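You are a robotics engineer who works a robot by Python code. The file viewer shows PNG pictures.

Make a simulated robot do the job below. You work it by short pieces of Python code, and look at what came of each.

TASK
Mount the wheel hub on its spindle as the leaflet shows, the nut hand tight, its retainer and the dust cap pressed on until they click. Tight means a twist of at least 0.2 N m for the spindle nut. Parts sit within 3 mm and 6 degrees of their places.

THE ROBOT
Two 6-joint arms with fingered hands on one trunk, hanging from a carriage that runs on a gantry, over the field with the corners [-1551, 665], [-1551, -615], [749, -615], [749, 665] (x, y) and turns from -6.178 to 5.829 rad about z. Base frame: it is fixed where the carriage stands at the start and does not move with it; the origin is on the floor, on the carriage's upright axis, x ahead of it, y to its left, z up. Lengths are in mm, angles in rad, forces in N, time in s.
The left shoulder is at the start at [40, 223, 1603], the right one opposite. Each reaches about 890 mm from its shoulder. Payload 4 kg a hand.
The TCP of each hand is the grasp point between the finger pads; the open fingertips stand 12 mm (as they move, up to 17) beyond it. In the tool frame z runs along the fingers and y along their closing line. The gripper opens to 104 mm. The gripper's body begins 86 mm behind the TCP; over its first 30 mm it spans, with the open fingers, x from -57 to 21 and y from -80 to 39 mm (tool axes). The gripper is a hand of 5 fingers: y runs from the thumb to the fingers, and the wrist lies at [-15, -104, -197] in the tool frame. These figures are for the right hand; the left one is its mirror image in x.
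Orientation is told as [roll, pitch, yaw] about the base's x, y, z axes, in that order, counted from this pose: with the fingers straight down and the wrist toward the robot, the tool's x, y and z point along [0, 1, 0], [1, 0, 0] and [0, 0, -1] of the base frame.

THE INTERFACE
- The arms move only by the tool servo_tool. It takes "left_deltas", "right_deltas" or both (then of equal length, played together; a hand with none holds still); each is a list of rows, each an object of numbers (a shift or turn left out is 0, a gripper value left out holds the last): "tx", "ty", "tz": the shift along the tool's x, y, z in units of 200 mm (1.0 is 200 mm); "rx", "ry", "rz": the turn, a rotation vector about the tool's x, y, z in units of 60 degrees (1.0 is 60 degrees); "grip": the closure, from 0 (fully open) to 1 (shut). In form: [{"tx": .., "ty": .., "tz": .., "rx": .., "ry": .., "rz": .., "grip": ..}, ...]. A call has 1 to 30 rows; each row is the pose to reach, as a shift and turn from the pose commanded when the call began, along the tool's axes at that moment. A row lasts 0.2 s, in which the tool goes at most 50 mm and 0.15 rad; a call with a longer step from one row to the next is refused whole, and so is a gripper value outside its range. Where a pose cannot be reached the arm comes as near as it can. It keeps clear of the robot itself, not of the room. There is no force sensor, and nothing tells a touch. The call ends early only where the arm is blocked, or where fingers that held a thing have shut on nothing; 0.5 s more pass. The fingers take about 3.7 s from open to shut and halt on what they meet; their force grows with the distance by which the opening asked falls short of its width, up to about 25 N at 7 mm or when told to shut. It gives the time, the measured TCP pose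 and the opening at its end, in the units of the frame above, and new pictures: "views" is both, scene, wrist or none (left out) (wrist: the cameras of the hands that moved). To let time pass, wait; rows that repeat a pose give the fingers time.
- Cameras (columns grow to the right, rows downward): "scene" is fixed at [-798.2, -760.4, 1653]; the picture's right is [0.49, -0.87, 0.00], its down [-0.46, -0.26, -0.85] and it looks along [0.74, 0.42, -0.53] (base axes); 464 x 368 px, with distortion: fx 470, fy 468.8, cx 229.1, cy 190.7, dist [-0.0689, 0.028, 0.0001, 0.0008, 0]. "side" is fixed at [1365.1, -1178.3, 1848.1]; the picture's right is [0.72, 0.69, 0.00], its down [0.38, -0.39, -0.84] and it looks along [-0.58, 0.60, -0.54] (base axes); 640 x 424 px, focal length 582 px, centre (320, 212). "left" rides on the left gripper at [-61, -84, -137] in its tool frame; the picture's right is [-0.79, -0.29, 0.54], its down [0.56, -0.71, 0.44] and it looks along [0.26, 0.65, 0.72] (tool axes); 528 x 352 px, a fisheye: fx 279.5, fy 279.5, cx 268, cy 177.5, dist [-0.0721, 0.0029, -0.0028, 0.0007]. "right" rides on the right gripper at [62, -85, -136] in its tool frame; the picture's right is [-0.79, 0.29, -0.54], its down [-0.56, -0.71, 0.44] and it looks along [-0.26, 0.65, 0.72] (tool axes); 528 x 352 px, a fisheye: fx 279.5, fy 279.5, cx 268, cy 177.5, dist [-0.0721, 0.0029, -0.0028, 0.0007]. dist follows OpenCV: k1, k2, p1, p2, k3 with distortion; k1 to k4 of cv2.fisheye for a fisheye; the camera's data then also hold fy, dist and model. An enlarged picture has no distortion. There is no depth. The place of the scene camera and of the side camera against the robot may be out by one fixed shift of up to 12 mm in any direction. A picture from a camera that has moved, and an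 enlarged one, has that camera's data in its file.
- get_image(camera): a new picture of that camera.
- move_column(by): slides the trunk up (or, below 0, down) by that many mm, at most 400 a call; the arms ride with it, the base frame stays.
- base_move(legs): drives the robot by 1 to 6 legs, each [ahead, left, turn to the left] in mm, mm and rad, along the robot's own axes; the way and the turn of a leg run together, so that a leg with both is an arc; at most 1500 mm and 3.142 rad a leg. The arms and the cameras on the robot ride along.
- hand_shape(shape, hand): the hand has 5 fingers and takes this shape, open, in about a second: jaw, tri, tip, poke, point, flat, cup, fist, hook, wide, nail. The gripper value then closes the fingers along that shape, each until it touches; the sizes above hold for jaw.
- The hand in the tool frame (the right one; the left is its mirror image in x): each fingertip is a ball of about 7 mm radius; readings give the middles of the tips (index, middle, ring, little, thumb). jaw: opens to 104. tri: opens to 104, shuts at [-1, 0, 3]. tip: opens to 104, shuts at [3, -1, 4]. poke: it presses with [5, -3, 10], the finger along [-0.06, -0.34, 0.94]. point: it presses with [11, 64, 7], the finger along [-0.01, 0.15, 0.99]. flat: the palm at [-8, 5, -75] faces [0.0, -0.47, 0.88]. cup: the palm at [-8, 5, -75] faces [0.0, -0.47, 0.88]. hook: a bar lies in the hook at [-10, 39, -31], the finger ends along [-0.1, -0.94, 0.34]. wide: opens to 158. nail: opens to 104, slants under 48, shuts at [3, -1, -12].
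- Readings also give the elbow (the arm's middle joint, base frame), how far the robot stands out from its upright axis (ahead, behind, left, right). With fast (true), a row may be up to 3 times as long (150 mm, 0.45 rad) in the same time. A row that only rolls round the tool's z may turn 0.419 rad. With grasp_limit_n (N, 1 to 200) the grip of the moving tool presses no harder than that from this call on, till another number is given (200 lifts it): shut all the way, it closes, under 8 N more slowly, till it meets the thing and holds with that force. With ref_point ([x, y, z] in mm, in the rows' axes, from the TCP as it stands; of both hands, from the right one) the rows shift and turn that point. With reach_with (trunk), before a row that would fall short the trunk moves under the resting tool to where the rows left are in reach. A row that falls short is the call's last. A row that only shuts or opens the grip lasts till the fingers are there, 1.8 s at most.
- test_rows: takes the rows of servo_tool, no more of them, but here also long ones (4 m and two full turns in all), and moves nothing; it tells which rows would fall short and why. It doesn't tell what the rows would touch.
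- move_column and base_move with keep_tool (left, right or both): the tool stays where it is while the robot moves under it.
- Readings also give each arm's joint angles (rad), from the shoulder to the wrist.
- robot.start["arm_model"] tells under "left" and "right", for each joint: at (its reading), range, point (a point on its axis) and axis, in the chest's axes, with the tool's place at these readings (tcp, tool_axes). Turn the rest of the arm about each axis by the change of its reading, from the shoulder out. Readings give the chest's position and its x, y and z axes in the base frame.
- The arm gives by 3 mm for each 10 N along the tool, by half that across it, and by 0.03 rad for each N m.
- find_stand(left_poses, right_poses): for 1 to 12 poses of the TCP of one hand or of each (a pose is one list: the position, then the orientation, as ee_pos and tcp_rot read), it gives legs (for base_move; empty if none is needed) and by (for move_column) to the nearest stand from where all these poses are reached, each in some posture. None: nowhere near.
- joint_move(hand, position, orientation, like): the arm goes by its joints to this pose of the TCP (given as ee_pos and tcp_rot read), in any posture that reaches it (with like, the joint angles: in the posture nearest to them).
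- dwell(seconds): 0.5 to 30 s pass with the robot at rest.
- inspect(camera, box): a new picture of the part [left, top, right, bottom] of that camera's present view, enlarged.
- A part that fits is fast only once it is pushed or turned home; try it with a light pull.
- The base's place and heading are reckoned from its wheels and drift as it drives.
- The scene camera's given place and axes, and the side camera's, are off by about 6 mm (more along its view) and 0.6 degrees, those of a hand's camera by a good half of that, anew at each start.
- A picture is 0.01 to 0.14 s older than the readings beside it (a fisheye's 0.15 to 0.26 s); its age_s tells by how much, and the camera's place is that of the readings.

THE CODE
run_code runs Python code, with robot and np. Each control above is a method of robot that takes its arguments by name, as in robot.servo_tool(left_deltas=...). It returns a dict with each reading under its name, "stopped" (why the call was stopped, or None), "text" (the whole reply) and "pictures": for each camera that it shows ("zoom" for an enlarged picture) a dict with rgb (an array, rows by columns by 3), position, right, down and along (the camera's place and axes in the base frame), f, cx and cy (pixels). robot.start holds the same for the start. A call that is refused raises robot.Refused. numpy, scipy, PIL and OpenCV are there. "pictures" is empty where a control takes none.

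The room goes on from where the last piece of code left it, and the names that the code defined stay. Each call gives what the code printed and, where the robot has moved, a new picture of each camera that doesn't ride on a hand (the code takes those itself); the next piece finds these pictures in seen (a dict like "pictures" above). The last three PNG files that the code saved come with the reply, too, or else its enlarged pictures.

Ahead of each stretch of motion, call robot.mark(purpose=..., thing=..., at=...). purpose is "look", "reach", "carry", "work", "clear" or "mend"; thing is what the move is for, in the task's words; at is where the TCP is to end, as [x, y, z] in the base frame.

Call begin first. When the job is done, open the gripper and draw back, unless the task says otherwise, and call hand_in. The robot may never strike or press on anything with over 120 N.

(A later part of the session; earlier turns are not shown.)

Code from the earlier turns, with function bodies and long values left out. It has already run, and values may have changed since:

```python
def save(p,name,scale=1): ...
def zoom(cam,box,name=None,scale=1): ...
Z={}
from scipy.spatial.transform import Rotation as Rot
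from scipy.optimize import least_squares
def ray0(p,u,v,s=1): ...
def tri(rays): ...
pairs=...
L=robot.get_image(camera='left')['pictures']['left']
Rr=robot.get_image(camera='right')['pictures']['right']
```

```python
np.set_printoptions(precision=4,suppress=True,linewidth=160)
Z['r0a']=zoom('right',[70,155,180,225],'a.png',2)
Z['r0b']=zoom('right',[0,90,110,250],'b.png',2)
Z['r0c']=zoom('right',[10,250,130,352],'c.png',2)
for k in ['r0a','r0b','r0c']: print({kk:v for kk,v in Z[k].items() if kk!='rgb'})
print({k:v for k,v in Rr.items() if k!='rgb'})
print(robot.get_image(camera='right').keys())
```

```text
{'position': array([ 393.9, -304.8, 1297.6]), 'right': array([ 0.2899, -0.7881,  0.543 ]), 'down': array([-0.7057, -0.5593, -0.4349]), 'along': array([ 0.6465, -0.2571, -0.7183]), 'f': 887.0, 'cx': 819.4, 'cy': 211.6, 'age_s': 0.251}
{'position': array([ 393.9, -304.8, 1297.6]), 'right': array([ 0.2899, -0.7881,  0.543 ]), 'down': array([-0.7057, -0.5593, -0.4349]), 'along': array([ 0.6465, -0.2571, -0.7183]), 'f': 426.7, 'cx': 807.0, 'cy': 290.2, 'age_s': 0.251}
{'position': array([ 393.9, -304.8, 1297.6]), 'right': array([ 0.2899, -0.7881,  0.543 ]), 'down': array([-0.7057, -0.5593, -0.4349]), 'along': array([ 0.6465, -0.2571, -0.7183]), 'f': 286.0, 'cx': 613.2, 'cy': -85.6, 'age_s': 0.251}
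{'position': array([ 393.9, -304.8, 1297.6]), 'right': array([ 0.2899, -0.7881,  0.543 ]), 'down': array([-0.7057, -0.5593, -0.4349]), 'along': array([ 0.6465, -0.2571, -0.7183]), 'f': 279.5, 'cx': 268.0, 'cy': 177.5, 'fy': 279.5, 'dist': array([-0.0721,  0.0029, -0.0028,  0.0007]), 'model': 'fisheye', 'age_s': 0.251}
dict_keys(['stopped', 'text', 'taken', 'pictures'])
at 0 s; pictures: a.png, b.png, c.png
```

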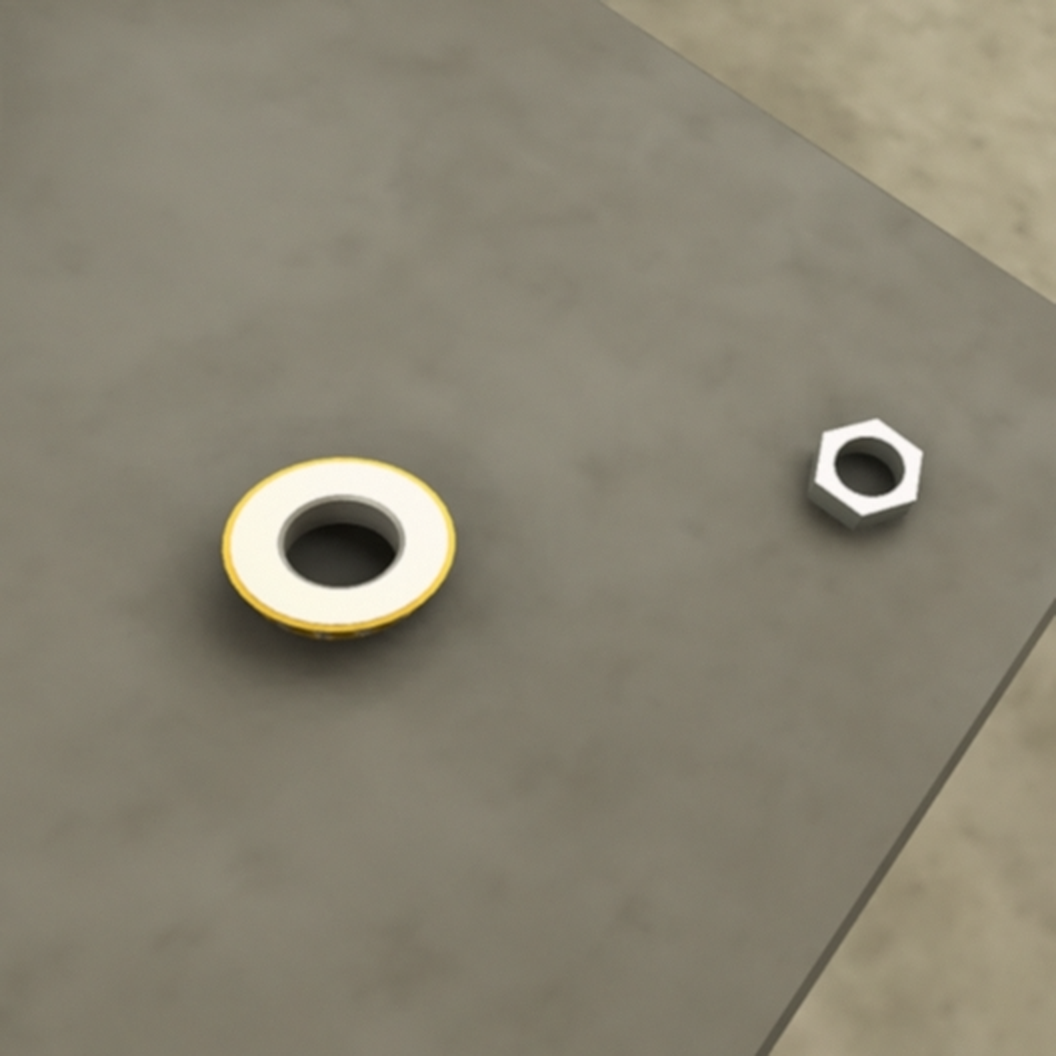

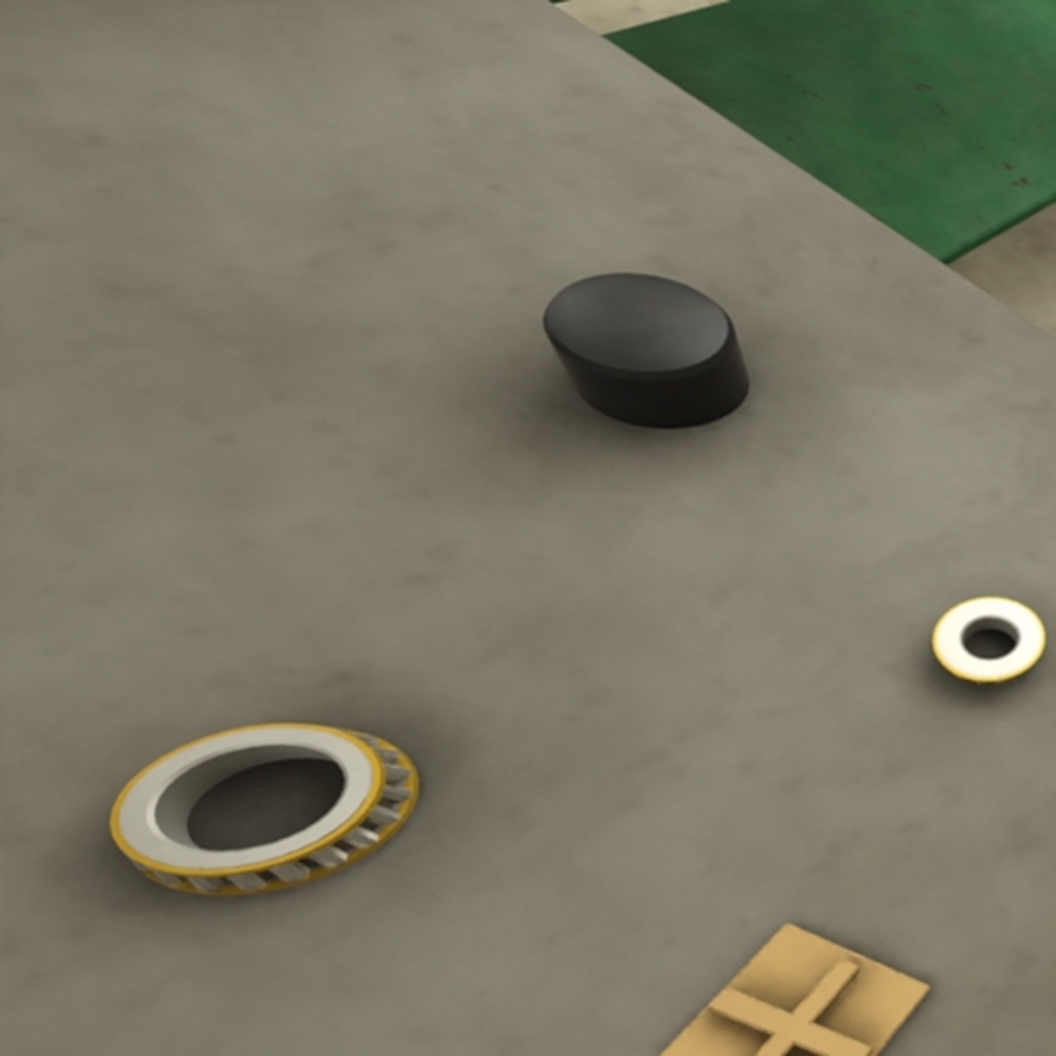

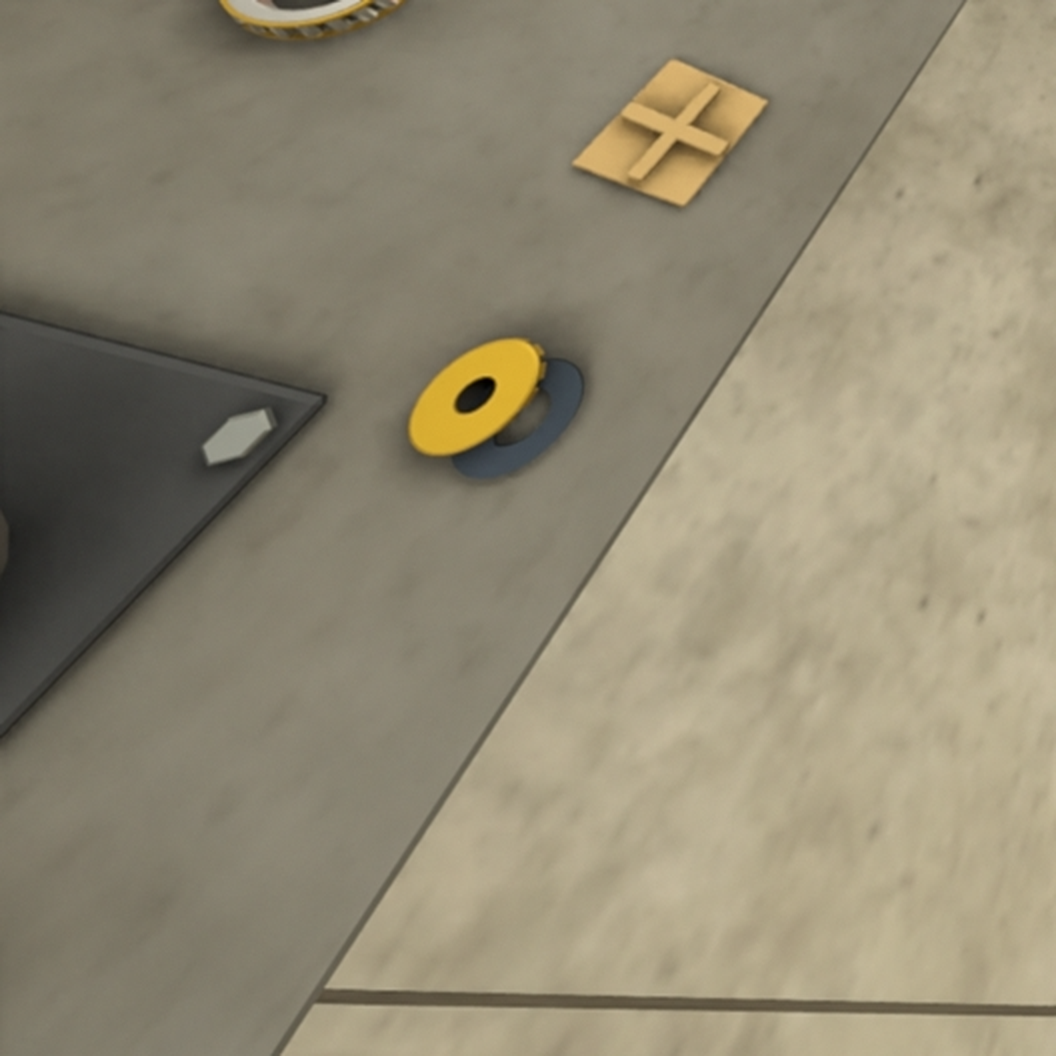

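```python
Z['l0a']=zoom('left',[350,70,528,300],'a.png',2)
Z['sx']=zoom('scene',[228,180,290,228],'b.png',2)
Z['dx']=zoom('side',[256,205,336,268],'c.png',1.5)
```

```text
at 0 s; pictures: a.png, b.png, c.png
```

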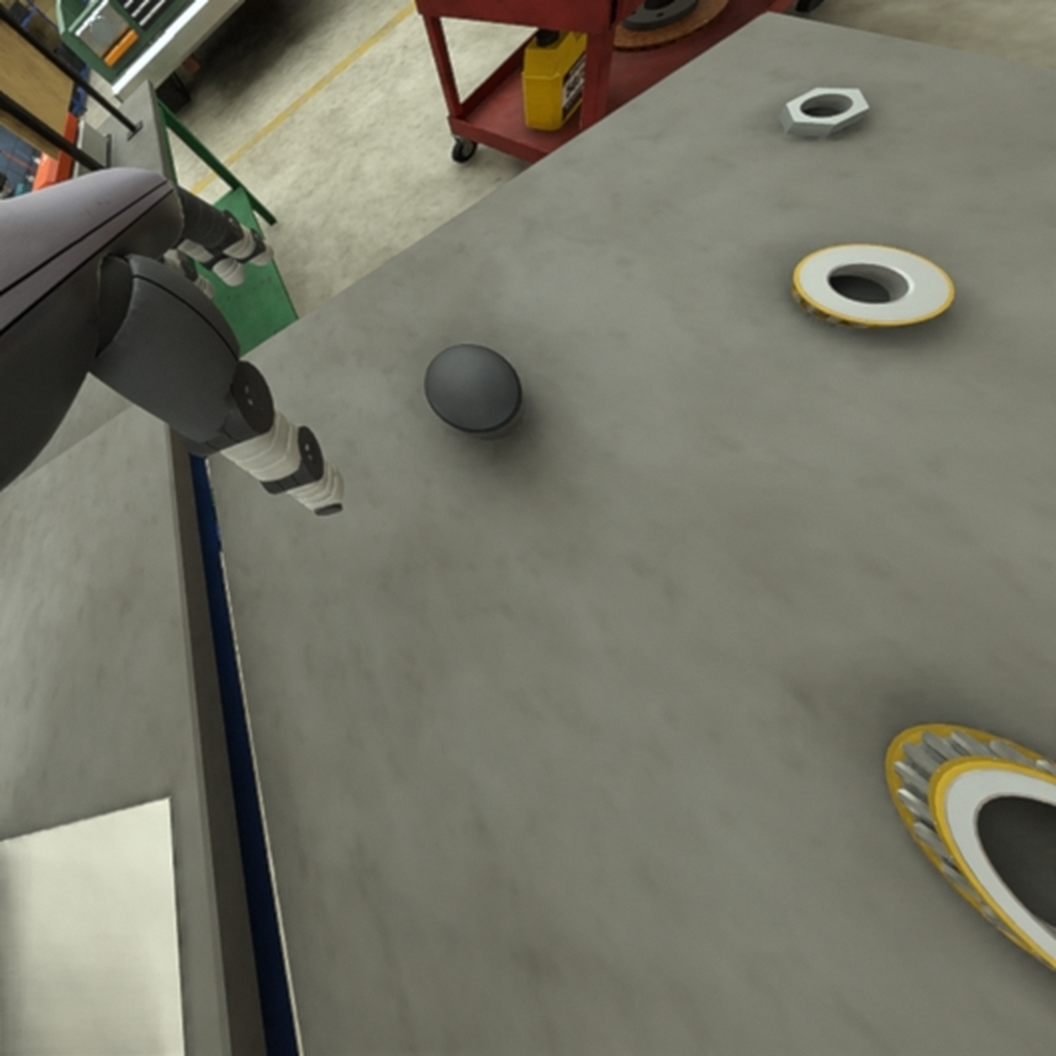

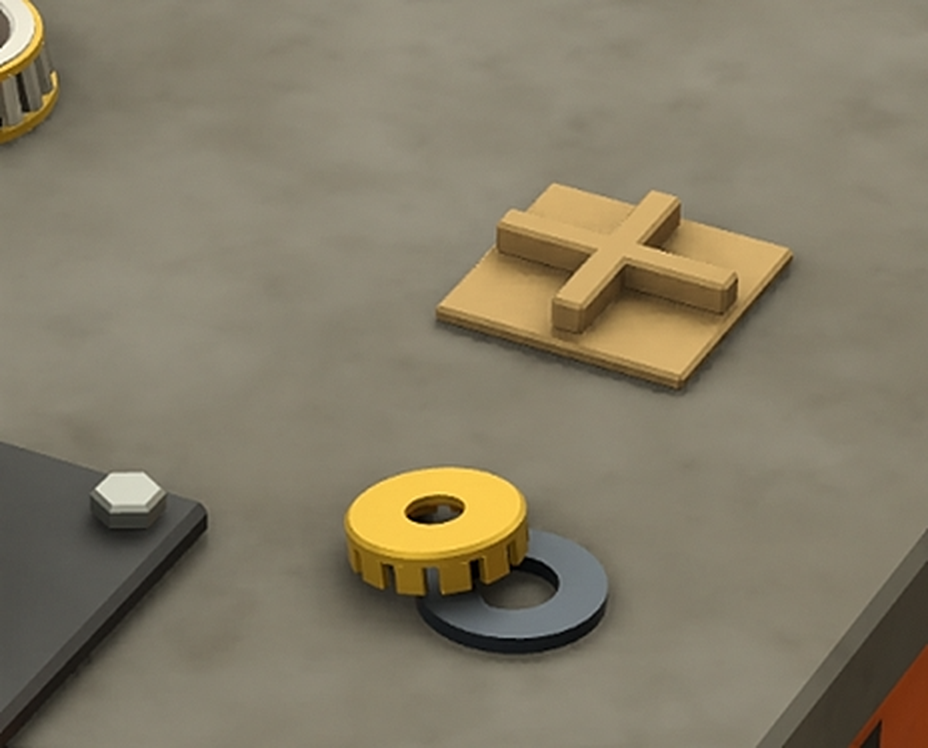

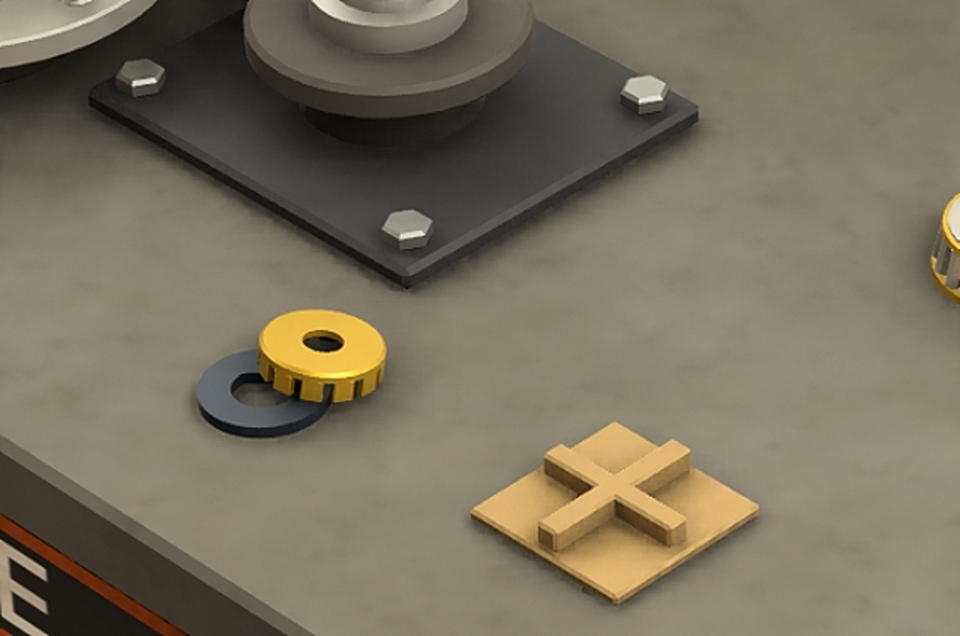

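```python
OBS=[]  # (pt, cam, posekey, C(3x3 cols right,down,along), pos, dir_cam, sigma_rad)
def camM(p):
    C=np.stack([p['right'],p['down'],p['along']],1).astype(float)
    U,_,Vt=np.linalg.svd(C); return U@Vt
def dircam(p,u,v,s=1):
    d=np.array([(u/s-p['cx'])/p['f'],(v/s-p['cy'])/p['f'],1.]);return d/np.linalg.norm(d)
def addobs(pt,cam,p,u,v,s,pose=None,sig=None):
    if isinstance(p,str): p=Z[p]
    if sig is None: sig=0.0002 if cam in('scene','side') else 0.0012
    OBS.append((pt,cam,pose,camM(p),np.array(p['position'],float),dircam(p,u,v,s),sig))
for k,(a,u,v,b,u2,v2) in pairs.items():
    addobs(k,'scene',a,u,v,2);addobs(k,'side',b,u2,v2,1.5)
addobs('cross','scene','sx',618,244,2);addobs('cross','side','dx',616,485,1.5);addobs('cross','right','r0c',677,129,2,'r0')
addobs('b1','scene','sx',128,488,2);addobs('b1','side','dx',407,222,1.5);addobs('b1','right','r0c',238,436,2,'r0')
addobs('ret','right','r0c',475,395,2,'r0');addobs('ob','right','r0a',341,541,2,'r0');addobs('nut','right','r0a',870,467,2,'r0')
addobs('cap','right','r0b',638,321,2,'r0');addobs('ib','right','r0b',251,796,2,'r0')
addobs('cap','left','l0a',472,387,2,'l0');addobs('ob','left','l0a',870,284,2,'l0');addobs('nut','left','l0a',826,105,2,'l0')
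CAMS=['scene','side','right','left']
CAL={}; PTS={}; PN={}
EXTRA=[]  # functions of (PTS,CAL)-> residual list
def bundle(verbose=True):
    pts=sorted({o[0] for o in OBS}); poses=sorted({o[2] for o in OBS if o[2]})
    x0=np.zeros(27+6*len(poses)+3*len(pts)); off=27+6*len(poses)
    for i,k in enumerate(pts):
        x0[off+3*i:off+3*i+3]=PTS[k] if k in PTS else tri([(o[4],o[3]@o[5]) for o in OBS if o[0]==k])[0]
    def unpack(x):
        cal={c:(x[6*i:6*i+3],x[6*i+3:6*i+6]) for i,c in enumerate(CAMS)}; cal['shift']=x[24:27]
        pn={k:(x[27+6*i:30+6*i],x[30+6*i:33+6*i]) for i,k in enumerate(poses)}
        P={k:x[off+3*i:off+3*i+3] for i,k in enumerate(pts)}
        return cal,pn,P
    def res(x,det=False):
        cal,pn,P=unpack(x);r=[];D=[]
        RC={c:Rot.from_rotvec(cal[c][0]*1e-3).as_matrix() for c in CAMS}
        RP={k:Rot.from_rotvec(pn[k][0]*1e-3).as_matrix() for k in poses}
        for pt,cam,pose,C,pos,d,sig in OBS:
            o=pos+C@cal[cam][1];M=C@RC[cam]
            if cam in('scene','side'): o=o+cal['shift']
            if pose: o=o+pn[pose][1];M=RP[pose]@M
            e=M.T@(P[pt]-o);n=np.linalg.norm(e);r+=list((e/n-d)/sig);D.append((pt,cam,pose,round(float(np.linalg.norm(e/n-d)*n),2)))
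        if det: return D
        for c in CAMS:
            k=1 if c in('scene','side') else 0.55
            r+=list(cal[c][0]/(7*k))+list(cal[c][1]/(np.array([4,4,7])*k))
        r+=list(cal['shift']/5)
        for k in poses: r+=list(pn[k][0]/1.5)+list(pn[k][1]/0.4)
        for f in EXTRA: r+=list(f(P,cal))
        return np.array(r)
    s=least_squares(res,x0)
    cal,pn,P=unpack(s.x);CAL.update(cal);PTS.update(P);PN.update(pn)
    cov=np.linalg.inv(s.jac.T@s.jac);sd=np.sqrt(np.diag(cov))
    if verbose:
        print('cost',s.cost)
        for i,c in enumerate(CAMS): print(c,cal[c][0].round(1),cal[c][1].round(1),'sd',sd[6*i:6*i+6].round(1))
        print('shift',cal['shift'].round(1))
        for i,k in enumerate(pts): print(k,P[k].round(1),sd[off+3*i:off+3*i+3].round(1))
        print([d for d in res(s.x,True) if d[3]>0.5])
def lvl(P,cal):
    z=np.array([P['st'+c][2] for c in 'ABCDE']);return (z-z.mean())/0.2
EXTRA.append(lvl)
bundle()
def campose(p,cam,pose=None):
    C=camM(p);o=np.array(p['position'],float)+C@CAL[cam][1];M=C@Rot.from_rotvec(CAL[cam][0]*1e-3).as_matrix()
    if cam in('scene','side'): o=o+CAL['shift']
    if pose in PN: o=o+PN[pose][1];M=Rot.from_rotvec(PN[pose][0]*1e-3).as_matrix()@M
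    return o,M
def ray(p,cam,u,v,s=1,pose=None):
    if isinstance(p,str): p=Z[p]
    o,M=campose(p,cam,pose);return o,M@dircam(p,u,v,s)
def onz(p,cam,u,v,s,z,pose=None):
    o,d=ray(p,cam,u,v,s,pose);return o+d*(z-o[2])/d[2]
def proj(p,cam,X,s=1,pose=None):
    if isinstance(p,str): p=Z[p]
    o,M=campose(p,cam,pose);e=(np.atleast_2d(X)-o)@M
    if p.get('model')=='fisheye':
        rr=np.hypot(e[:,0],e[:,1]);th=np.arctan2(rr,e[:,2]);k=p['dist'];td=th*(1+k[0]*th**2+k[1]*th**4+k[2]*th**6+k[3]*th**8)
        xy=e[:,:2]*(td/rr)[:,None]
    else:
        xy=e[:,:2]/e[:,2:]
        if 'dist' in p:
            r2=(xy**2).sum(1,keepdims=True);xy=xy*(1+p['dist'][0]*r2+p['dist'][1]*r2**2)
    return (xy*[p['f'],p.get('fy',p['f'])]+[p['cx'],p['cy']])*s
```

```text
cost 9.851051297910528
scene [ 0.7 -0.9  8.1] [ 1.2  2.3 -3.7] sd [2.6 2.6 2.6 3.5 3.6 5.4]
side [-6.8 -3.8  4.8] [0.1 2.3 5.2] sd [2.4 2.5 2.5 3.5 3.6 5.6]
right [ 3.1  1.4 -0.7] [ 1.  -2.3  0.2] sd [2.8 3.2 2.8 1.8 1.8 2.7]
left [-0.1  2.5  4.2] [ 0.5  1.3 -2.4] sd [3.4 3.6 2.9 1.8 1.8 2.7]
shift [-2.3 -3.  -6.5]
armbolt [  87.1 -115.1  846.9] [2.5 2.  2.9]
b1 [ 259.4 -188.   814.8] [2.3 1.9 2.8]
cap [597.7   3.8 842. ] [2.4 2.  2.9]
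cross [ 397.1 -236.   812.8] [2.3 1.9 2.8]
hub [  60.1 -194.1  874. ] [2.6 2.  2.8]
ib [398.6 -60.9 818.3] [2.3 2.  2.9]
nut [ 653.  -268.3  811.9] [2.4 1.9 2.8]
ob [ 560.9 -185.4  816.6] [2.3 1.9 2.8]
ret [ 284.9 -246.7  813.5] [2.3 1.9 2.8]
stA [ 116.8 -196.2  864.1] [2.5 2.  2.8]
stB [  79.4 -140.7  864. ] [2.5 2.  2.8]
stC [  15.2 -159.3  864. ] [2.6 2.1 2.9]
stD [  13.1 -226.1  864. ] [2.6 2.  2.9]
stE [  75.8 -248.8  864.1] [2.5 2.  2.8]
wash [ 280.4 -267.4  804.7] [2.4 1.9 2.8]
[('nut', 'right', 'r0', 0.56), ('nut', 'left', 'l0', 0.57)]
at 0 s; pictures: none, as the robot has not moved
```

```python
def rz(p,cam,u,v,s,ax,pose=None):
    o,d=ray(p,cam,u,v,s,pose);t=((np.array(ax[:2])-o[:2])@d[:2])/(d[:2]@d[:2]);X=o+t*d
    return round(float(np.cross(d[:2]/np.linalg.norm(d[:2]),X[:2]-ax[:2])),2),round(float(X[2]),2)
def oncyl(p,cam,u,v,s,ax,r,far=False,pose=None):
    o,d=ray(p,cam,u,v,s,pose);q=o[:2]-ax[:2];a=d[:2]@d[:2];b=q@d[:2];c=q@q-r*r
    t=(-b+(1 if far else -1)*np.sqrt(max(b*b-a*c,0)))/a;return o+t*d
import warnings;warnings.filterwarnings('ignore')
sp,e=tri([ray('ss','scene',428,428,2),ray('dt','side',454,410,1.5)]);print('collar top',sp,e)
print('spindle')
for n,u,v in [('top',458,182),('topL',411,182),('topR',505,182),('pinL',398,202),('pinR',521,202),('thrL',364,290),('thrR',555,285),('jL',352,430),('jR',579,425),('j2L',360,630),('j2R',587,625)]: print(n,rz('st','scene',u,v,2,sp))
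print('pin base',oncyl('st','scene',460,306,2,sp,6.2),'thr base',oncyl('st','scene',460,442,2,sp,9.5))
for n,u,v in [('bL',359,385),('bR',492,380),('cL',332,430),('cR',523,428),('dL',257,475),('dR',600,470)]: print(n,rz('ss','scene',u,v,2,sp))
print('ib');a=PTS['ib']
for n,u,v in [('tL',283,268),('tR',679,278),('iL',343,268),('iR',621,275),('bL',257,372),('bR',703,380)]: print(n,rz('dib','side',u,v,1.5,a))
print(oncyl('dib','side',480,504,1.5,a,26.3))
print('ob');a=PTS['ob']
for n,u,v in [('tL',286,285),('tR',672,297),('iL',384,287),('iR',577,294),('bL',312,395),('bR',637,405)]: print(n,rz('dob','side',u,v,1.5,a))
print(oncyl('dob','side',478,492,1.5,a,17.8))
print('hub');a=PTS['hub']
for n,u,v in [('iL',333,212),('iR',589,210),('tL',323,213),('tR',599,210),('lipL',319,225),('sL',299,250),('sR',626,247),('s2L',308,385),('s2R',630,380),('fL',80,400),('fR',856,385),('boreL',386,268),('boreR',541,266)]: print(n,rz('sh','scene',u,v,2,a))
print([oncyl('sh','scene',462,v,2,a,r)[2] for v,r in [(302,23.7),(320,23.7),(339,27.2),(371,27.2),(478,27.2),(632,66),(668,66)]])
print('cap');a=PTS['cap']
for n,u,v in [('tL',244,216),('tR',676,214),('L',228,250),('R',692,245),('bL',233,520),('bR',688,520)]: print(n,rz('sc','scene',u,v,2,a))
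print(oncyl('sc','scene',460,620,2,a,27.3))
print('nut');a=PTS['nut']
for u,v in [(447,218),(584,249),(622,343),(521,406),(381,376),(344,282)]:
    q=onz('dn','side',u,v,1.5,a[2])-a;print(np.hypot(*q[:2]).round(1),np.degrees(np.arctan2(q[1],q[0])).round(1))
print(rz('dn','side',395,308,1.5,a),rz('dn','side',572,315,1.5,a),oncyl('dn','side',518,483,1.5,a,14.9))
print('ret');a=PTS['ret']
for n,u,v in [('L',222,345),('R',519,322),('iL',319,331),('iR',418,322)]: print(n,rz('sw','scene',u,v,2,a))
print('wash');a=PTS['wash']
for u,v in [(651,447),(500,537),(600,377),(400,520),(570,445),(500,489),(448,479),(438,461)]: 
    q=onz('sw','scene',u,v,2,a[2])-a;print(q.round(1),np.hypot(*q[:2]).round(1),np.degrees(np.arctan2(q[1],q[0])).round(1))
for u,v in [(230,355),(370,440),(300,279),(470,417),(306,355),(375,394),(332,318),(367,316)]: 
    q=onz('dw','side',u,v,1.5,a[2])-a;print(q.round(1),np.hypot(*q[:2]).round(1),np.degrees(np.arctan2(q[1],q[0])).round(1))
print('flat')
for u,v in [(499,380),(554,330)]:
    q=oncyl('st','scene',u,v,2,sp,9.4)-sp;print(q,np.degrees(np.arctan2(q[1],q[0])))
for u,v in [(434,150),(408,135)]:
    q=oncyl('dt','side',u,v,1.5,sp,9.4)-sp;print(q,np.degrees(np.arctan2(q[1],q[0])))
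```

```text
collar top [ 197.9627 -136.3797  850.4139] [0.5032414103061899, 0.5032414103061572]
spindle
top (0.72, 949.91)
topL (5.22, 950.09)
topR (-3.79, 949.76)
pinL (6.54, 947.92)
pinR (-5.27, 947.48)
thrL (10.11, 938.22)
thrR (-8.31, 938.09)
jL (11.76, 922.47)
jR (-10.25, 922.2)
j2L (11.71, 899.51)
j2R (-10.49, 899.23)
pin base [ 192.2881 -138.8775  939.7131] thr base [ 189.2922 -140.2622  926.41  ]
bL (18.06, 865.44)
bR (-16.95, 865.61)
cL (25.65, 851.67)
cR (-24.84, 850.25)
dL (46.02, 838.93)
dR (-45.09, 836.77)
ib
tL (25.28, 817.1)
tR (-25.37, 817.29)
iL (17.6, 817.21)
iR (-17.96, 817.35)
bL (28.39, 800.8)
bR (-28.93, 801.56)
[416.3204 -80.3629 799.3753]
ob
tL (22.35, 815.13)
tR (-22.3, 816.35)
iL (11.0, 815.36)
iR (-11.33, 815.82)
bL (18.87, 798.88)
bR (-18.93, 799.97)
[ 572.8064 -198.6201  800.0685]
hub
iL (22.61, 875.53)
iR (-22.71, 873.18)
tL (24.39, 875.47)
tR (-24.49, 873.13)
lipL (25.21, 872.91)
sL (29.01, 867.76)
sR (-29.08, 864.82)
s2L (28.84, 837.42)
s2R (-29.09, 834.85)
fL (69.63, 839.68)
fR (-69.85, 834.14)
boreL (13.77, 862.33)
boreR (-13.82, 861.05)
[np.float64(871.8785584378389), np.float64(867.928595652602), np.float64(866.4513185576488), np.float64(859.3950044584959), np.float64(835.4820798931012), np.float64(832.8089234956354), np.float64(824.7419465397821)]
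cap
tL (26.93, 842.22)
tR (-26.95, 842.38)
L (28.97, 837.53)
R (-28.98, 838.09)
bL (28.7, 799.45)
bR (-28.77, 799.33)
[573.7774  -9.2933 799.5027]
nut
15.5 145.0
15.4 84.6
15.5 24.4
15.5 -35.1
15.7 -94.9
15.6 -153.9
(9.62, 811.6) (-9.56, 812.32) [ 665.39   -276.5695  800.2469]
ret
L (18.61, 810.11)
R (-19.13, 815.16)
iL (6.28, 812.59)
iR (-6.29, 814.47)
wash
[  9.1 -17.3   0. ] 19.6 -62.2
[-17.7  -9.1   0. ] 19.9 -152.8
[20.  -4.9  0. ] 20.6 -13.9
[-20.4   3.6   0. ] 20.7 170.1
[ 4.6 -8.1  0. ] 9.3 -60.5
[-8.3 -4.5  0. ] 9.5 -151.5
[-9.5  2.2  0. ] 9.8 167.1
[-6.6  5.   0. ] 8.3 142.8
[-13.4 -14.1  -0. ] 19.4 -133.5
[ 13.9 -13.9  -0. ] 19.7 -45.0
[-19.4   3.7  -0. ] 19.7 169.2
[19.6 -1.5 -0. ] 19.7 -4.4
[-6.1 -7.1 -0. ] 9.4 -130.5
[ 6.9 -6.7 -0. ] 9.6 -44.1
[-9.8  0.8 -0. ] 9.8 175.6
[-6.7  4.2 -0. ] 8.0 147.8
flat
[-6.2563 -7.0156 82.6122] -131.725321314719
[ 0.1844 -9.3982 85.5031] -88.87577269312536
[ 5.1286 -7.8777 82.7562] -56.93497166521365
[-3.4535 -8.7426 84.0457] -111.55496242086294
at 0 s; pictures: none, as the robot has not moved
```

```python
AM=robot.start['arm_model']
R0=np.array([[0,1,0],[1,0,0],[0,0,-1.]]).T
def Rof(rpy): return Rot.from_euler('xyz',rpy).as_matrix()@R0
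def rpyof(R): return Rot.from_matrix(R@R0.T).as_euler('xyz')
def rodr(a,t):
    K=np.array([[0,-a[2],a[1]],[a[2],0,-a[0]],[-a[1],a[0],0]]);return np.eye(3)+np.sin(t)*K+(1-np.cos(t))*K@K
IDX=[0,1,3,4,5,6]
def fk(h,q,full=False):
    m=AM[h];R=np.eye(3);t=np.zeros(3);P=[];A=[]
    for i in IDX:
        a=np.array(m['axis'][i]);a=a/np.linalg.norm(a);p=np.array(m['point'][i])
        P.append(R@p+t);A.append(R@a)
        Ri=rodr(a,q[i]-m['at'][i]);t=t+R@(p-Ri@p);R=R@Ri
    T=np.array(m['tool_axes']).T;U,_,V=np.linalg.svd(T);T=U@V
    x=R@np.array(m['tcp'])+t
    if full: return x,R@T,P,A
    return x,R@T
def ik(h,x,R,q0,it=40):
    q=np.array(q0,float);rg=np.array(AM[h]['range'])
    for _ in range(it):
        xx,RR,P,A=fk(h,q,True);e=np.r_[(x-xx)/300,Rot.from_matrix(R@RR.T).as_rotvec()]
        J=np.array([np.r_[np.cross(a,xx-p)/300,a] for p,a in zip(P,A)]).T
        if np.linalg.norm(e)<1e-4: break
        dq=np.linalg.solve(J.T@J+1e-4*np.eye(6),J.T@e);n=np.abs(dq).max()
        if n>0.4:dq*=0.4/n
        q[IDX]+=dq;q=np.clip(q,rg[:,0],rg[:,1])
    return q,np.linalg.norm(e),np.linalg.svd(J)[1][-1]
def track(h,q0,x1,yaw1,n=12):
    x0,Ra=fk(h,q0);y0=rpyof(Ra)[2];q=q0
    for s in np.linspace(0,1,n)[1:]:
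        q,e,sv=ik(h,x0+(x1-x0)*s,Rof([0,0,y0+(yaw1-y0)*s]),q)
    return q,e,sv
def yawrange(h,x,q0,y0):
    q,e,sv=track(h,q0,x,y0)
    if e>1e-3: return None
    out=[]
    for sg in(-1,1):
        qq=q;y=y0
        while abs(y-y0)<4:
            q2,e,sv=ik(h,x,Rof([0,0,y+sg*0.1]),qq,12)
            if e>1e-3 or np.abs(q2-qq).max()>0.45: break
            qq=q2;y+=sg*0.1
        out.append(int(np.degrees(y)))
    return out
qR=np.array(robot.start['right_joint angles']);qL=np.array(robot.start['left_joint angles'])
import time;t=time.time()
for dz in(-660,-560,-460):
    print('dz',dz)
    for x in(200,300,400,500,600):
        print(x,[yawrange('right',np.array([x,y,dz]),qR,0.5) for y in(-350,-250,-136,0,100)])
print(time.time()-t)
```

```text
dz -660
200 [[-171, 166], [-166, 171], [5, 171], None, None]
300 [[-171, 166], [-166, 171], [-22, 177], None, None]
400 [[-166, 120], [-160, 171], [-57, 160], None, None]
500 [[-97, 57], [-91, 80], [-74, 85], [28, 80], None]
600 [None, None, None, None, None]
dz -560
200 [[-137, 143], [-51, 126], None, None, None]
300 [[-137, 126], [-143, 120], [22, 114], None, None]
400 [[-148, 126], [-143, 126], [11, 131], None, None]
500 [[-148, 108], [-148, 137], [-22, 137], None, None]
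600 [[-85, 51], [-85, 68], [-68, 74], [28, 68], None]
dz -460
200 [None, None, None, None, None]
300 [[-114, 126], [-22, 108], None, None, None]
400 [[-114, 108], [-114, 103], [28, 91], None, None]
500 [[-126, 108], [-120, 103], [11, 108], None, None]
600 [[-120, 80], [-114, 97], [-34, 108], None, None]
5.206826686859131
at 0 s; pictures: none, as the robot has not moved
```

```python
def margin(h,q):
    rg=np.array(AM[h]['range']);m=np.minimum(q-rg[:,0],rg[:,1]-q);m[3]=min(q[3]-0.25,rg[3,1]-q[3]);return m[IDX].min()
def feas(h,X,stand,yaws=range(-180,181,20)):
    bx,by,hd,cz=stand;Rb=Rot.from_euler('z',hd).as_matrix();x=Rb.T@(np.array(X)-[bx,by,cz]);s=''
    sg=1 if h=='right' else -1
    for y in yaws:
        R=Rb.T@Rof([0,0,np.radians(y)]);c='.'
        yy=np.radians(y)-hd
        for seed in([0.1,0.3,0,1.3,0,-0.8,-sg*yy*0.9],[0.1,0.3,0,1.3,0,-0.8,sg*yy*0.9]):
            q,e,sv=ik(h,x,R,seed,25)
            if e<1e-3:
                c='#' if margin(h,q)>0.08 and sv>0.08 else '+'
                if q[5]>0: c='f'
                if c!='f': break
        s+=c
    return s
TG={'sp_hi':[198,-136,1020],'sp':[198,-136,945],'sp_lo':[198,-136,880],'ib':[399,-61,818],'hub':[60,-194,862],'hub_hi':[60,-194,1020],'ob':[561,-185,818],'wash':[280,-267,800],'nut':[653,-268,812],'cap':[598,4,835]}
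t=time.time()
for st in [(0,0,0,1603),(0,100,0,1540),(100,150,0,1560),(100,150,0,1603)]:
    print(st)
    for k,X in TG.items(): print('  %-7s'%k,feas('right',X,st),' ',feas('left',X,st))
print(time.time()-t)
```

```text
(0, 0, 0, 1603)
  sp_hi   ...........####+...   ...................
  sp      ........+.########.   ...................
  sp_lo   +.....+##+########+   ...................
  ib      ...........#.......   ...................
  hub     .++++####.########.   ...................
  hub_hi  .......+..++####++.   ...................
  ob      ...................   ...................
  wash    ....+####.###......   ...................
  nut     ...................   ...................
  cap     ...................   ...................
(0, 100, 0, 1540)
  sp_hi   ........+######+...   ...................
  sp      .++...++########...   ...................
  sp_lo   .##+++###########+.   ...................
  ib      .....##########....   ...................
  hub     .########+########.   ...................
  hub_hi  ..#+.+........+##..   ...................
  ob      ...................   ...................
  wash    .#######+######+...   ...................
  nut     ...................   ...................
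  cap     ...................   ...................
(100, 150, 0, 1560)
  sp_hi   ..#+.+#++...+####..   ...................
  sp      .#######+########+.   ...................
  sp_lo   .#######+#########.   ...................
  ib      ..################.   ...................
  hub     .#######.f########.   ...................
  hub_hi  +##+.............#+   ...................
  ob      ......+#+##........   ...................
  wash    +#######.########.+   ...................
  nut     ...................   ...................
  cap     ........#+##.......   ...................
(100, 150, 0, 1603)
  sp_hi   .+##+####++######..   ...................
  sp      .#######+#########.   ...................
  sp_lo   .########+########.   ...................
  ib      ....+####.####+....   ...................
  hub     .######.ff#######+.   ...................
  hub_hi  .###+..........+##.   ...................
  ob      ...................   ...................
  wash    ..#####+.+#........   ...................
  nut     ...................   ...................
  cap     ...................   ...................
28.551698684692383
at 0 s; pictures: none, as the robot has not moved
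```

```python
S0=robot.start['pictures']
def rayfull(cam,u,v):
    p=S0[cam];x=np.array([(u-p['cx'])/p['f'],(v-p['cy'])/p.get('fy',p['f'])])
    if 'dist' in p:
        y=x.copy()
        for _ in range(8):
            r2=y@y;y=x/(1+p['dist'][0]*r2+p['dist'][1]*r2*r2)
        x=y
    o,M=campose(p,cam);d=M@np.r_[x,1];return o,d/np.linalg.norm(d)
print('leaflet TR',tri([rayfull('scene',121,139),rayfull('side',321,109)]))
print('nb leaflet TL',tri([rayfull('scene',46,120),rayfull('side',357,78)]))
print('nb leaflet TR',tri([rayfull('scene',135,78),rayfull('side',452,108)]))
CMD={'right':[np.array(robot.start['right_ee_pos']),Rof([0,0,0])],'left':[np.array(robot.start['left_ee_pos']),Rof([0,0,0])]}
def row(h,x,R,g=None):
    x0,Ra=CMD[h];t=Ra.T@(np.array(x)-x0)/200;r=Rot.from_matrix(Ra.T@R).as_rotvec()/np.radians(60)
    d=dict(tx=float(t[0]),ty=float(t[1]),tz=float(t[2]),rx=float(r[0]),ry=float(r[1]),rz=float(r[2]))
    if g is not None: d['grip']=float(g)
    return d
def Y(deg): return Rof([0,0,np.radians(deg)])
def test(h,poses,off=(0,0,0)):
    r=robot.test_rows(**{h+'_deltas':[row(h,np.array(x)-off,R) for x,R in poses]});return r['text']
for off in [(90,140,0),(50,120,0),(0,120,0)]:
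    print(off)
    print(' turn',test('right',[([198,-136,1020],Y(60)),([198,-136,945],Y(150))]+[([198,-136,945],Y(a)) for a in range(130,-160,-20)],off))
    print(' hub',test('right',[([198,-136,1020],Y(90)),([60,-194,862],Y(90)),([60,-194,1020],Y(90)),([198,-136,1030],Y(90))],off))
    print(' nut',test('right',[([653,-268,z],Y(0)) for z in range(1100,800,-30)],off))
    print(' ib',test('right',[([399,-61,z],Y(40)) for z in range(1100,800,-30)],off))
```

```text
leaflet TR (array([ 108.6645,  111.3462, 1064.1157]), [2.892201969491005, 2.8922019694910905])
nb leaflet TL (array([  55.3963,  353.7159, 1093.6798]), [1.0673607117655983, 1.0673607117648611])
nb leaflet TR (array([ 463.0628,  341.0102, 1103.0585]), [0.31126196367104614, 0.31126196367071934])
(90, 140, 0)
 turn right hand would fall short: row 13, 14, 15, 16, 17 (row 13: the arm would meet the robot's body; short by 0.0 mm and 0.209 rad; the last pose is in reach with the trunk moved by -750.0 mm; with reach_with the robot looks for a place from which the rows are in reach)
right fingertips at the last pose, as now bent (base frame): [[62.0, -315.0, 942.0], [51.0, -297.0, 941.0], [40.0, -279.0, 945.0], [32.0, -256.0, 963.0], [158.0, -247.0, 943.0]]
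 hub right hand would fall short: row 3 (row 3: joint 1 at its end (1 is at the shoulder); short by 20.0 mm and 0.0 rad; another posture of the arm reaches the last pose; with reach_with the robot looks for a place from which the rows are in reach)
right fingertips at the last pose, as now bent (base frame): [[96.0, -218.0, 1027.0], [117.0, -217.0, 1026.0], [138.0, -217.0, 1030.0], [162.0, -221.0, 1048.0], [107.0, -335.0, 1028.0]]
 nut right hand would fall short: row 7, 8, 9, 10 (row 7: the arm is stretched; short by 10.0 mm and 0.0 rad; the last pose is in reach with the trunk moved by -200.0 mm; with reach_with the robot looks for a place from which the rows are in reach)
right fingertips at the last pose, as now bent (base frame): [[620.0, -397.0, 827.0], [621.0, -418.0, 826.0], [621.0, -439.0, 830.0], [617.0, -463.0, 848.0], [503.0, -409.0, 828.0]]
 ib every row is in reach
right fingertips at the last pose, as now bent (base frame): [[345.0, -156.0, 827.0], [360.0, -171.0, 826.0], [373.0, -187.0, 830.0], [386.0, -208.0, 848.0], [263.0, -239.0, 828.0]]
(50, 120, 0)
 turn right hand would fall short: row 12, 13, 14, 15, 16, 17 (row 12: the arm would meet the robot's body; short by 0.0 mm and 0.157 rad; the last pose is in reach with the trunk moved by -750.0 mm; with reach_with the robot looks for a place from which the rows are in reach)
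right fingertips at the last pose, as now bent (base frame): [[102.0, -295.0, 942.0], [91.0, -277.0, 941.0], [80.0, -259.0, 945.0], [72.0, -236.0, 963.0], [198.0, -227.0, 943.0]]
 hub every row is in reach
right fingertips at the last pose, as now bent (base frame): [[136.0, -198.0, 1027.0], [157.0, -197.0, 1026.0], [178.0, -197.0, 1030.0], [202.0, -201.0, 1048.0], [147.0, -315.0, 1028.0]]
 nut right hand would fall short: row 6, 7, 8, 9, 10 (row 6: the arm is stretched; short by 11.0 mm and 0.0 rad; the last pose is in reach with the trunk moved by -200.0 mm; with reach_with the robot looks for a place from which the rows are in reach)
right fingertips at the last pose, as now bent (base frame): [[660.0, -377.0, 827.0], [661.0, -398.0, 826.0], [661.0, -419.0, 830.0], [657.0, -443.0, 848.0], [543.0, -389.0, 828.0]]
 ib every row is in reach
right fingertips at the last pose, as now bent (base frame): [[385.0, -136.0, 827.0], [400.0, -151.0, 826.0], [413.0, -167.0, 830.0], [426.0, -188.0, 848.0], [303.0, -219.0, 828.0]]
(0, 120, 0)
 turn right hand would fall short: row 12, 13, 14, 15, 16, 17 (row 12: the arm would meet the robot's body; short by 0.0 mm and 0.209 rad; no clear posture reaches the last pose from here; it does with the tool turned by [0.14, -0.227, 0.0] rad about the base axes; with reach_with the robot looks for a place from which the rows are in reach)
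right fingertips at the last pose, as now bent (base frame): [[152.0, -295.0, 942.0], [141.0, -277.0, 941.0], [130.0, -259.0, 945.0], [122.0, -236.0, 963.0], [248.0, -227.0, 943.0]]
 hub every row is in reach
right fingertips at the last pose, as now bent (base frame): [[186.0, -198.0, 1027.0], [207.0, -197.0, 1026.0], [228.0, -197.0, 1030.0], [252.0, -201.0, 1048.0], [197.0, -315.0, 1028.0]]
 nut right hand would fall short: row 4, 5, 6, 7, 8, 9, 10 (row 4: the arm is stretched; short by 11.0 mm and 0.0 rad; the last pose is in reach with the trunk moved by -300.0 mm; with reach_with the robot looks for a place from which the rows are in reach)
right fingertips at the last pose, as now bent (base frame): [[710.0, -377.0, 827.0], [711.0, -398.0, 826.0], [711.0, -419.0, 830.0], [707.0, -443.0, 848.0], [593.0, -388.0, 828.0]]
 ib every row is in reach
right fingertips at the last pose, as now bent (base frame): [[435.0, -136.0, 827.0], [450.0, -151.0, 826.0], [463.0, -167.0, 830.0], [476.0, -188.0, 848.0], [353.0, -219.0, 828.0]]
at 0 s; pictures: scene, side
```

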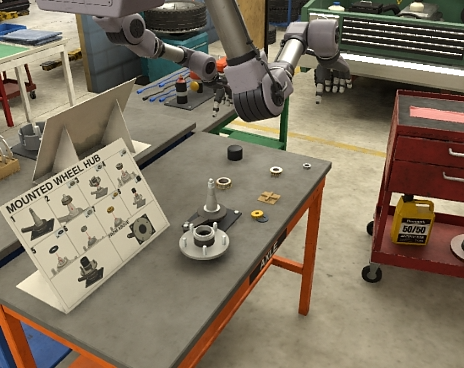

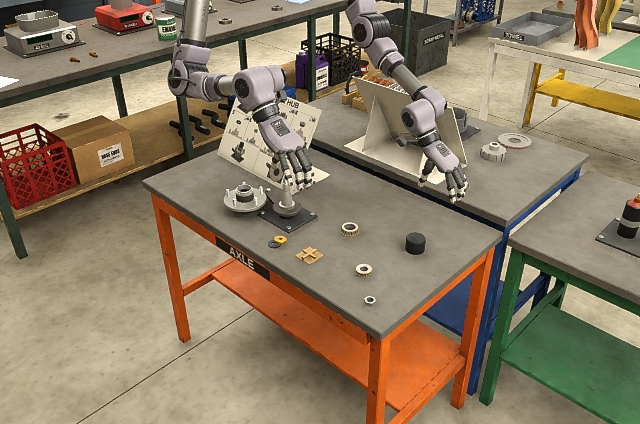

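```python
def tt(name,poses,off=(0,0,0),h='right'):
    print(name,test(h,poses,off).split('\n')[0][:170])
for off in [(105,110,0),(120,130,0)]:
    print(off)
    tt(' turn',[([198,-136,1020],Y(60)),([198,-136,945],Y(160))]+[([198,-136,945],Y(a)) for a in range(140,-100,-20)],off)
    for a in (90,110,130,150): tt(' hub%d'%a,[([198,-136,1020],Y(90)),([60,-194,862],Y(a)),([60,-194,940],Y(a)),([100,-180,1030],Y(a)),([198,-136,1030],Y(a))],off)
    for n,p,a in [('nut',[653,-268],-15),('ob',[561,-185],0),('cap',[598,4],30),('ib',[399,-61],50),('wash',[280,-267],-10)]:
        tt(' '+n,[(p+[z],Y(a)) for z in range(1000,799,-20)],off)
    for a in (0,30,60): tt(' sp%d'%a,[([198,-136,z],Y(a)) for z in range(940,1061,20)],off)
```

```text
(105, 110, 0)
 turn right hand would fall short: row 11, 12, 13, 14 (row 11: the arm can't take that pose from this posture; short by 1.0 mm and 0.244 rad; another posture of the arm reaches
 hub90 right hand would fall short: row 4 (row 4: joint 1 at its end (1 is at the shoulder); short by 5.0 mm and 0.0 rad; another posture of the arm reaches the last pose; with 
 hub110 every row is in reach
 hub130 every row is in reach
 hub150 right hand would fall short: row 5 (row 5: joint 5 at its end (1 is at the shoulder); short by 25.0 mm and 0.0 rad; another posture of the arm reaches the last pose; with
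 nut right hand would fall short: row 6, 7, 8, 9, 10, 11 (row 6: the arm is stretched; short by 6.0 mm and 0.0 rad; the last pose is in reach with the trunk moved by -200.0 mm
 ob right hand would fall short: row 10, 11 (row 10: the arm is stretched; short by 6.0 mm and 0.0 rad; the last pose is in reach with the trunk moved by -100.0 mm; with reac
 cap right hand would fall short: row 1, 2, 3, 4, 5, 6, 9, 10, 11 (row 1: the arm would meet the robot's body; short by 48.0 mm and 0.07 rad; the last pose is in reach with th
 ib every row is in reach
 wash right hand would fall short: row 8, 9, 10, 11 (row 8: the arm can't take that pose from this posture; short by 19.0 mm and 0.017 rad; another posture of the arm reaches t
 sp0 every row is in reach
 sp30 every row is in reach
 sp60 every row is in reach
(120, 130, 0)
 turn right hand would fall short: row 11, 12, 13, 14 (row 11: the arm can't take that pose from this posture; short by 2.0 mm and 0.297 rad; another posture of the arm reaches
 hub90 right hand would fall short: row 4 (row 4: joint 1 at its end (1 is at the shoulder); short by 30.0 mm and 0.0 rad; another posture of the arm reaches the last pose; with
 hub110 every row is in reach
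 hub130 every row is in reach
 hub150 every row is in reach
 nut right hand would fall short: row 7, 8, 9, 10, 11 (row 7: the arm is stretched; short by 19.0 mm and 0.0 rad; the last pose is in reach with the trunk moved by -150.0 mm; 
 ob right hand would fall short: row 11 (row 11: the arm is stretched; short by 19.0 mm and 0.0 rad; the last pose is in reach with the trunk moved by -100.0 mm; with reach_w
 cap right hand would fall short: row 1, 2, 9, 10, 11 (row 1: the arm would meet the robot's body; short by 18.0 mm and 0.035 rad; the last pose is in reach with the trunk mov
 ib every row is in reach
 wash right hand would fall short: row 7, 8, 9 (row 7: the arm can't take that pose from this posture; short by 18.0 mm and 0.017 rad; another posture of the arm reaches the la
 sp0 right hand would fall short: row 7 (row 7: joint 1 at its end (1 is at the shoulder); short by 20.0 mm and 0.0 rad; the last pose is in reach with the trunk moved by -650
 sp30 right hand would fall short: row 7 (row 7: joint 1 at its end (1 is at the shoulder); short by 19.0 mm and 0.0 rad; the last pose is in reach with the trunk moved by -650
 sp60 every row is in reach
at 0 s; pictures: scene, side
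```

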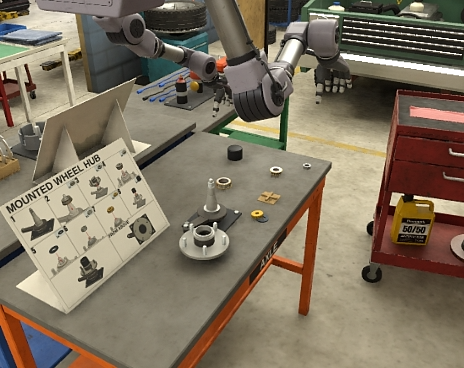

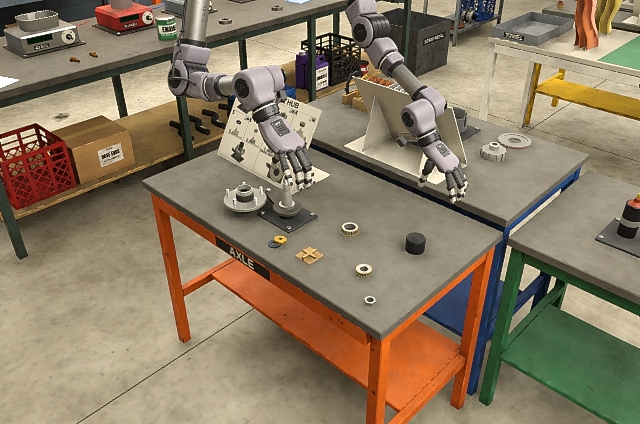

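```python
H='right'
LAST={}
def show(r,h='right'):
    LAST.update(r)
    x=np.array(r[h+'_ee_pos']);R=Rof(r[h+'_tcp_rot'])
    print('t',r['time_s'],'stopped',r['stopped'],'| pos',x,'rpy(deg)',np.degrees(r[h+'_tcp_rot']).round(1),'w',r[h+'_width'],'| err',(x-CMD[h][0]).round(1),np.degrees(Rot.from_matrix(R@CMD[h][1].T).as_rotvec()).round(2),'| q',np.round(r[h+'_joint angles'],2),'chest',r['chest position'])
def G(w): return float(np.clip(1-w/104.,0,1))
GRIP={'right':0.0}
def plan(way,v=40,w=0.13,g=None,h='right',ease=True,blend=True):
    """way: list of (xyz,R); returns list of (xyz,R,grip) rows, eased, corners rounded a little"""
    P=[CMD[h]]+[(np.array(x,float),R) for x,R in way];cost=[0]
    for a,b in zip(P[:-1],P[1:]):
        cost.append(cost[-1]+max(np.linalg.norm(b[0]-a[0])/v,np.linalg.norm(Rot.from_matrix(b[1]@a[1].T).as_rotvec())/w,1e-6))
    T=cost[-1]
    n=int(np.ceil(T-1e-9))
    if ease and T>2:
        n=int(np.ceil(T+1));st=np.ones(n);st[0]=st[-1]=0.5
    else: st=np.ones(max(n,1))
    ss=np.cumsum(st)/st.sum()*T;out=[]
    for s in ss:
        i=min(max(np.searchsorted(cost,s-1e-9)-1,0),len(P)-2);f=(s-cost[i])/(cost[i+1]-cost[i]);a,b=P[i],P[i+1]
        out.append((a[0]+(b[0]-a[0])*f,Rot.from_rotvec(f*Rot.from_matrix(b[1]@a[1].T).as_rotvec()).as_matrix()@a[1],g))
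    return out
def run(rows,h='right',quiet=False,**kw):
    for i in range(0,len(rows),30):
        ch=rows[i:i+30]
        r=robot.servo_tool(**{h+'_deltas':[row(h,*c) for c in ch]},**kw)
        CMD[h]=[np.array(ch[-1][0],float),ch[-1][1]]
        if not quiet or r['stopped']: show(r,h)
        else: LAST.update(r)
        if r['stopped']:
            print(r['text'][:600]);raise RuntimeError('stopped')
    return r
def go(way,v=40,w=0.13,g=None,h='right',**kw): return run(plan(way,v,w,g,h),h,**kw)
def grip(g,n=1,h='right',**kw): return run([(CMD[h][0],CMD[h][1],g)]*n,h,**kw)
robot.mark(purpose='reach',thing='inner bearing',at=[399,-61,820])
r=robot.base_move(legs=[[115,135,0]]);print(r['text'])
r=robot.hand_shape(shape='tri',hand='right');print(r['text'])
```

```text
time_s: 1.7
left_ee_pos: [735.6, 199.7, 980.6]
left_tcp_rot: [0.002, 0.001, 0.003]
left_width: 103.7
left_shape: jaw
left_fingertips: [[-11.0, 57.8, 3.3], [10.1, 58.6, 4.2], [30.9, 58.5, -0.3], [55.6, 55.6, -17.9], [0.5, -59.3, 2.1]]
left_joint angles: [0.607, -0.133, 0.0, 0.538, 2.861, 0.515, -2.901]
left_elbow: [374.8, 312.3, 1340.4]
right_ee_pos: [592.7, -231.6, 1159.4]
right_tcp_rot: [0.0, -0.002, 0.002]
right_width: 103.8
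right_shape: jaw
right_fingertips: [[11.0, 58.0, 3.2], [-10.7, 58.7, 3.6], [-30.5, 59.0, 0.0], [-55.3, 55.0, -17.8], [-0.2, -59.1, 2.7]]
right_joint angles: [-0.014, 0.374, 0.0, 1.929, 0.309, -1.248, 0.134]
right_elbow: [179.0, -215.9, 1281.3]
trunk travel left (down, up): [-776.0, 24.0]
robot x, y, heading: [115.2, 130.1, -0.003]
stands out: [696.0, 94.0, 285.0, 429.0]
chest position: [115.0, 133.6, 1602.9]
chest axes: [[1.0, 0.001, 0.0001], [-0.001, 1.0, 0.0], [-0.0001, 0.0, 1.0]]
time_s: 2.6
left_ee_pos: [736.0, 200.2, 980.6]
left_tcp_rot: [0.002, 0.001, 0.003]
left_width: 103.7
left_shape: jaw
left_fingertips: [[-11.0, 57.8, 3.3], [10.1, 58.6, 4.2], [30.9, 58.5, -0.3], [55.6, 55.6, -17.9], [0.5, -59.3, 2.1]]
left_joint angles: [0.607, -0.133, 0.0, 0.538, 2.861, 0.515, -2.901]
left_elbow: [375.0, 313.7, 1340.8]
right_ee_pos: [593.0, -231.2, 1159.4]
right_tcp_rot: [0.0, -0.002, 0.002]
right_width: 103.6
right_shape: tri
right_fingertips: [[11.0, 58.0, 3.2], [-10.7, 58.7, 3.6], [-25.8, -7.9, -52.2], [-42.1, -10.2, -57.0], [-0.2, -59.1, 2.7]]
right_joint angles: [-0.014, 0.374, 0.0, 1.929, 0.307, -1.248, 0.134]
right_elbow: [184.1, -213.1, 1282.9]
trunk travel left (down, up): [-776.0, 24.0]
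robot x, y, heading: [115.6, 130.5, -0.003]
stands out: [696.0, 94.0, 285.0, 429.0]
chest position: [115.3, 134.0, 1602.9]
chest axes: [[1.0, 0.001, 0.0], [-0.001, 1.0, 0.0], [0.0, 0.0, 1.0]]
at 3 s; pictures: scene, side
```

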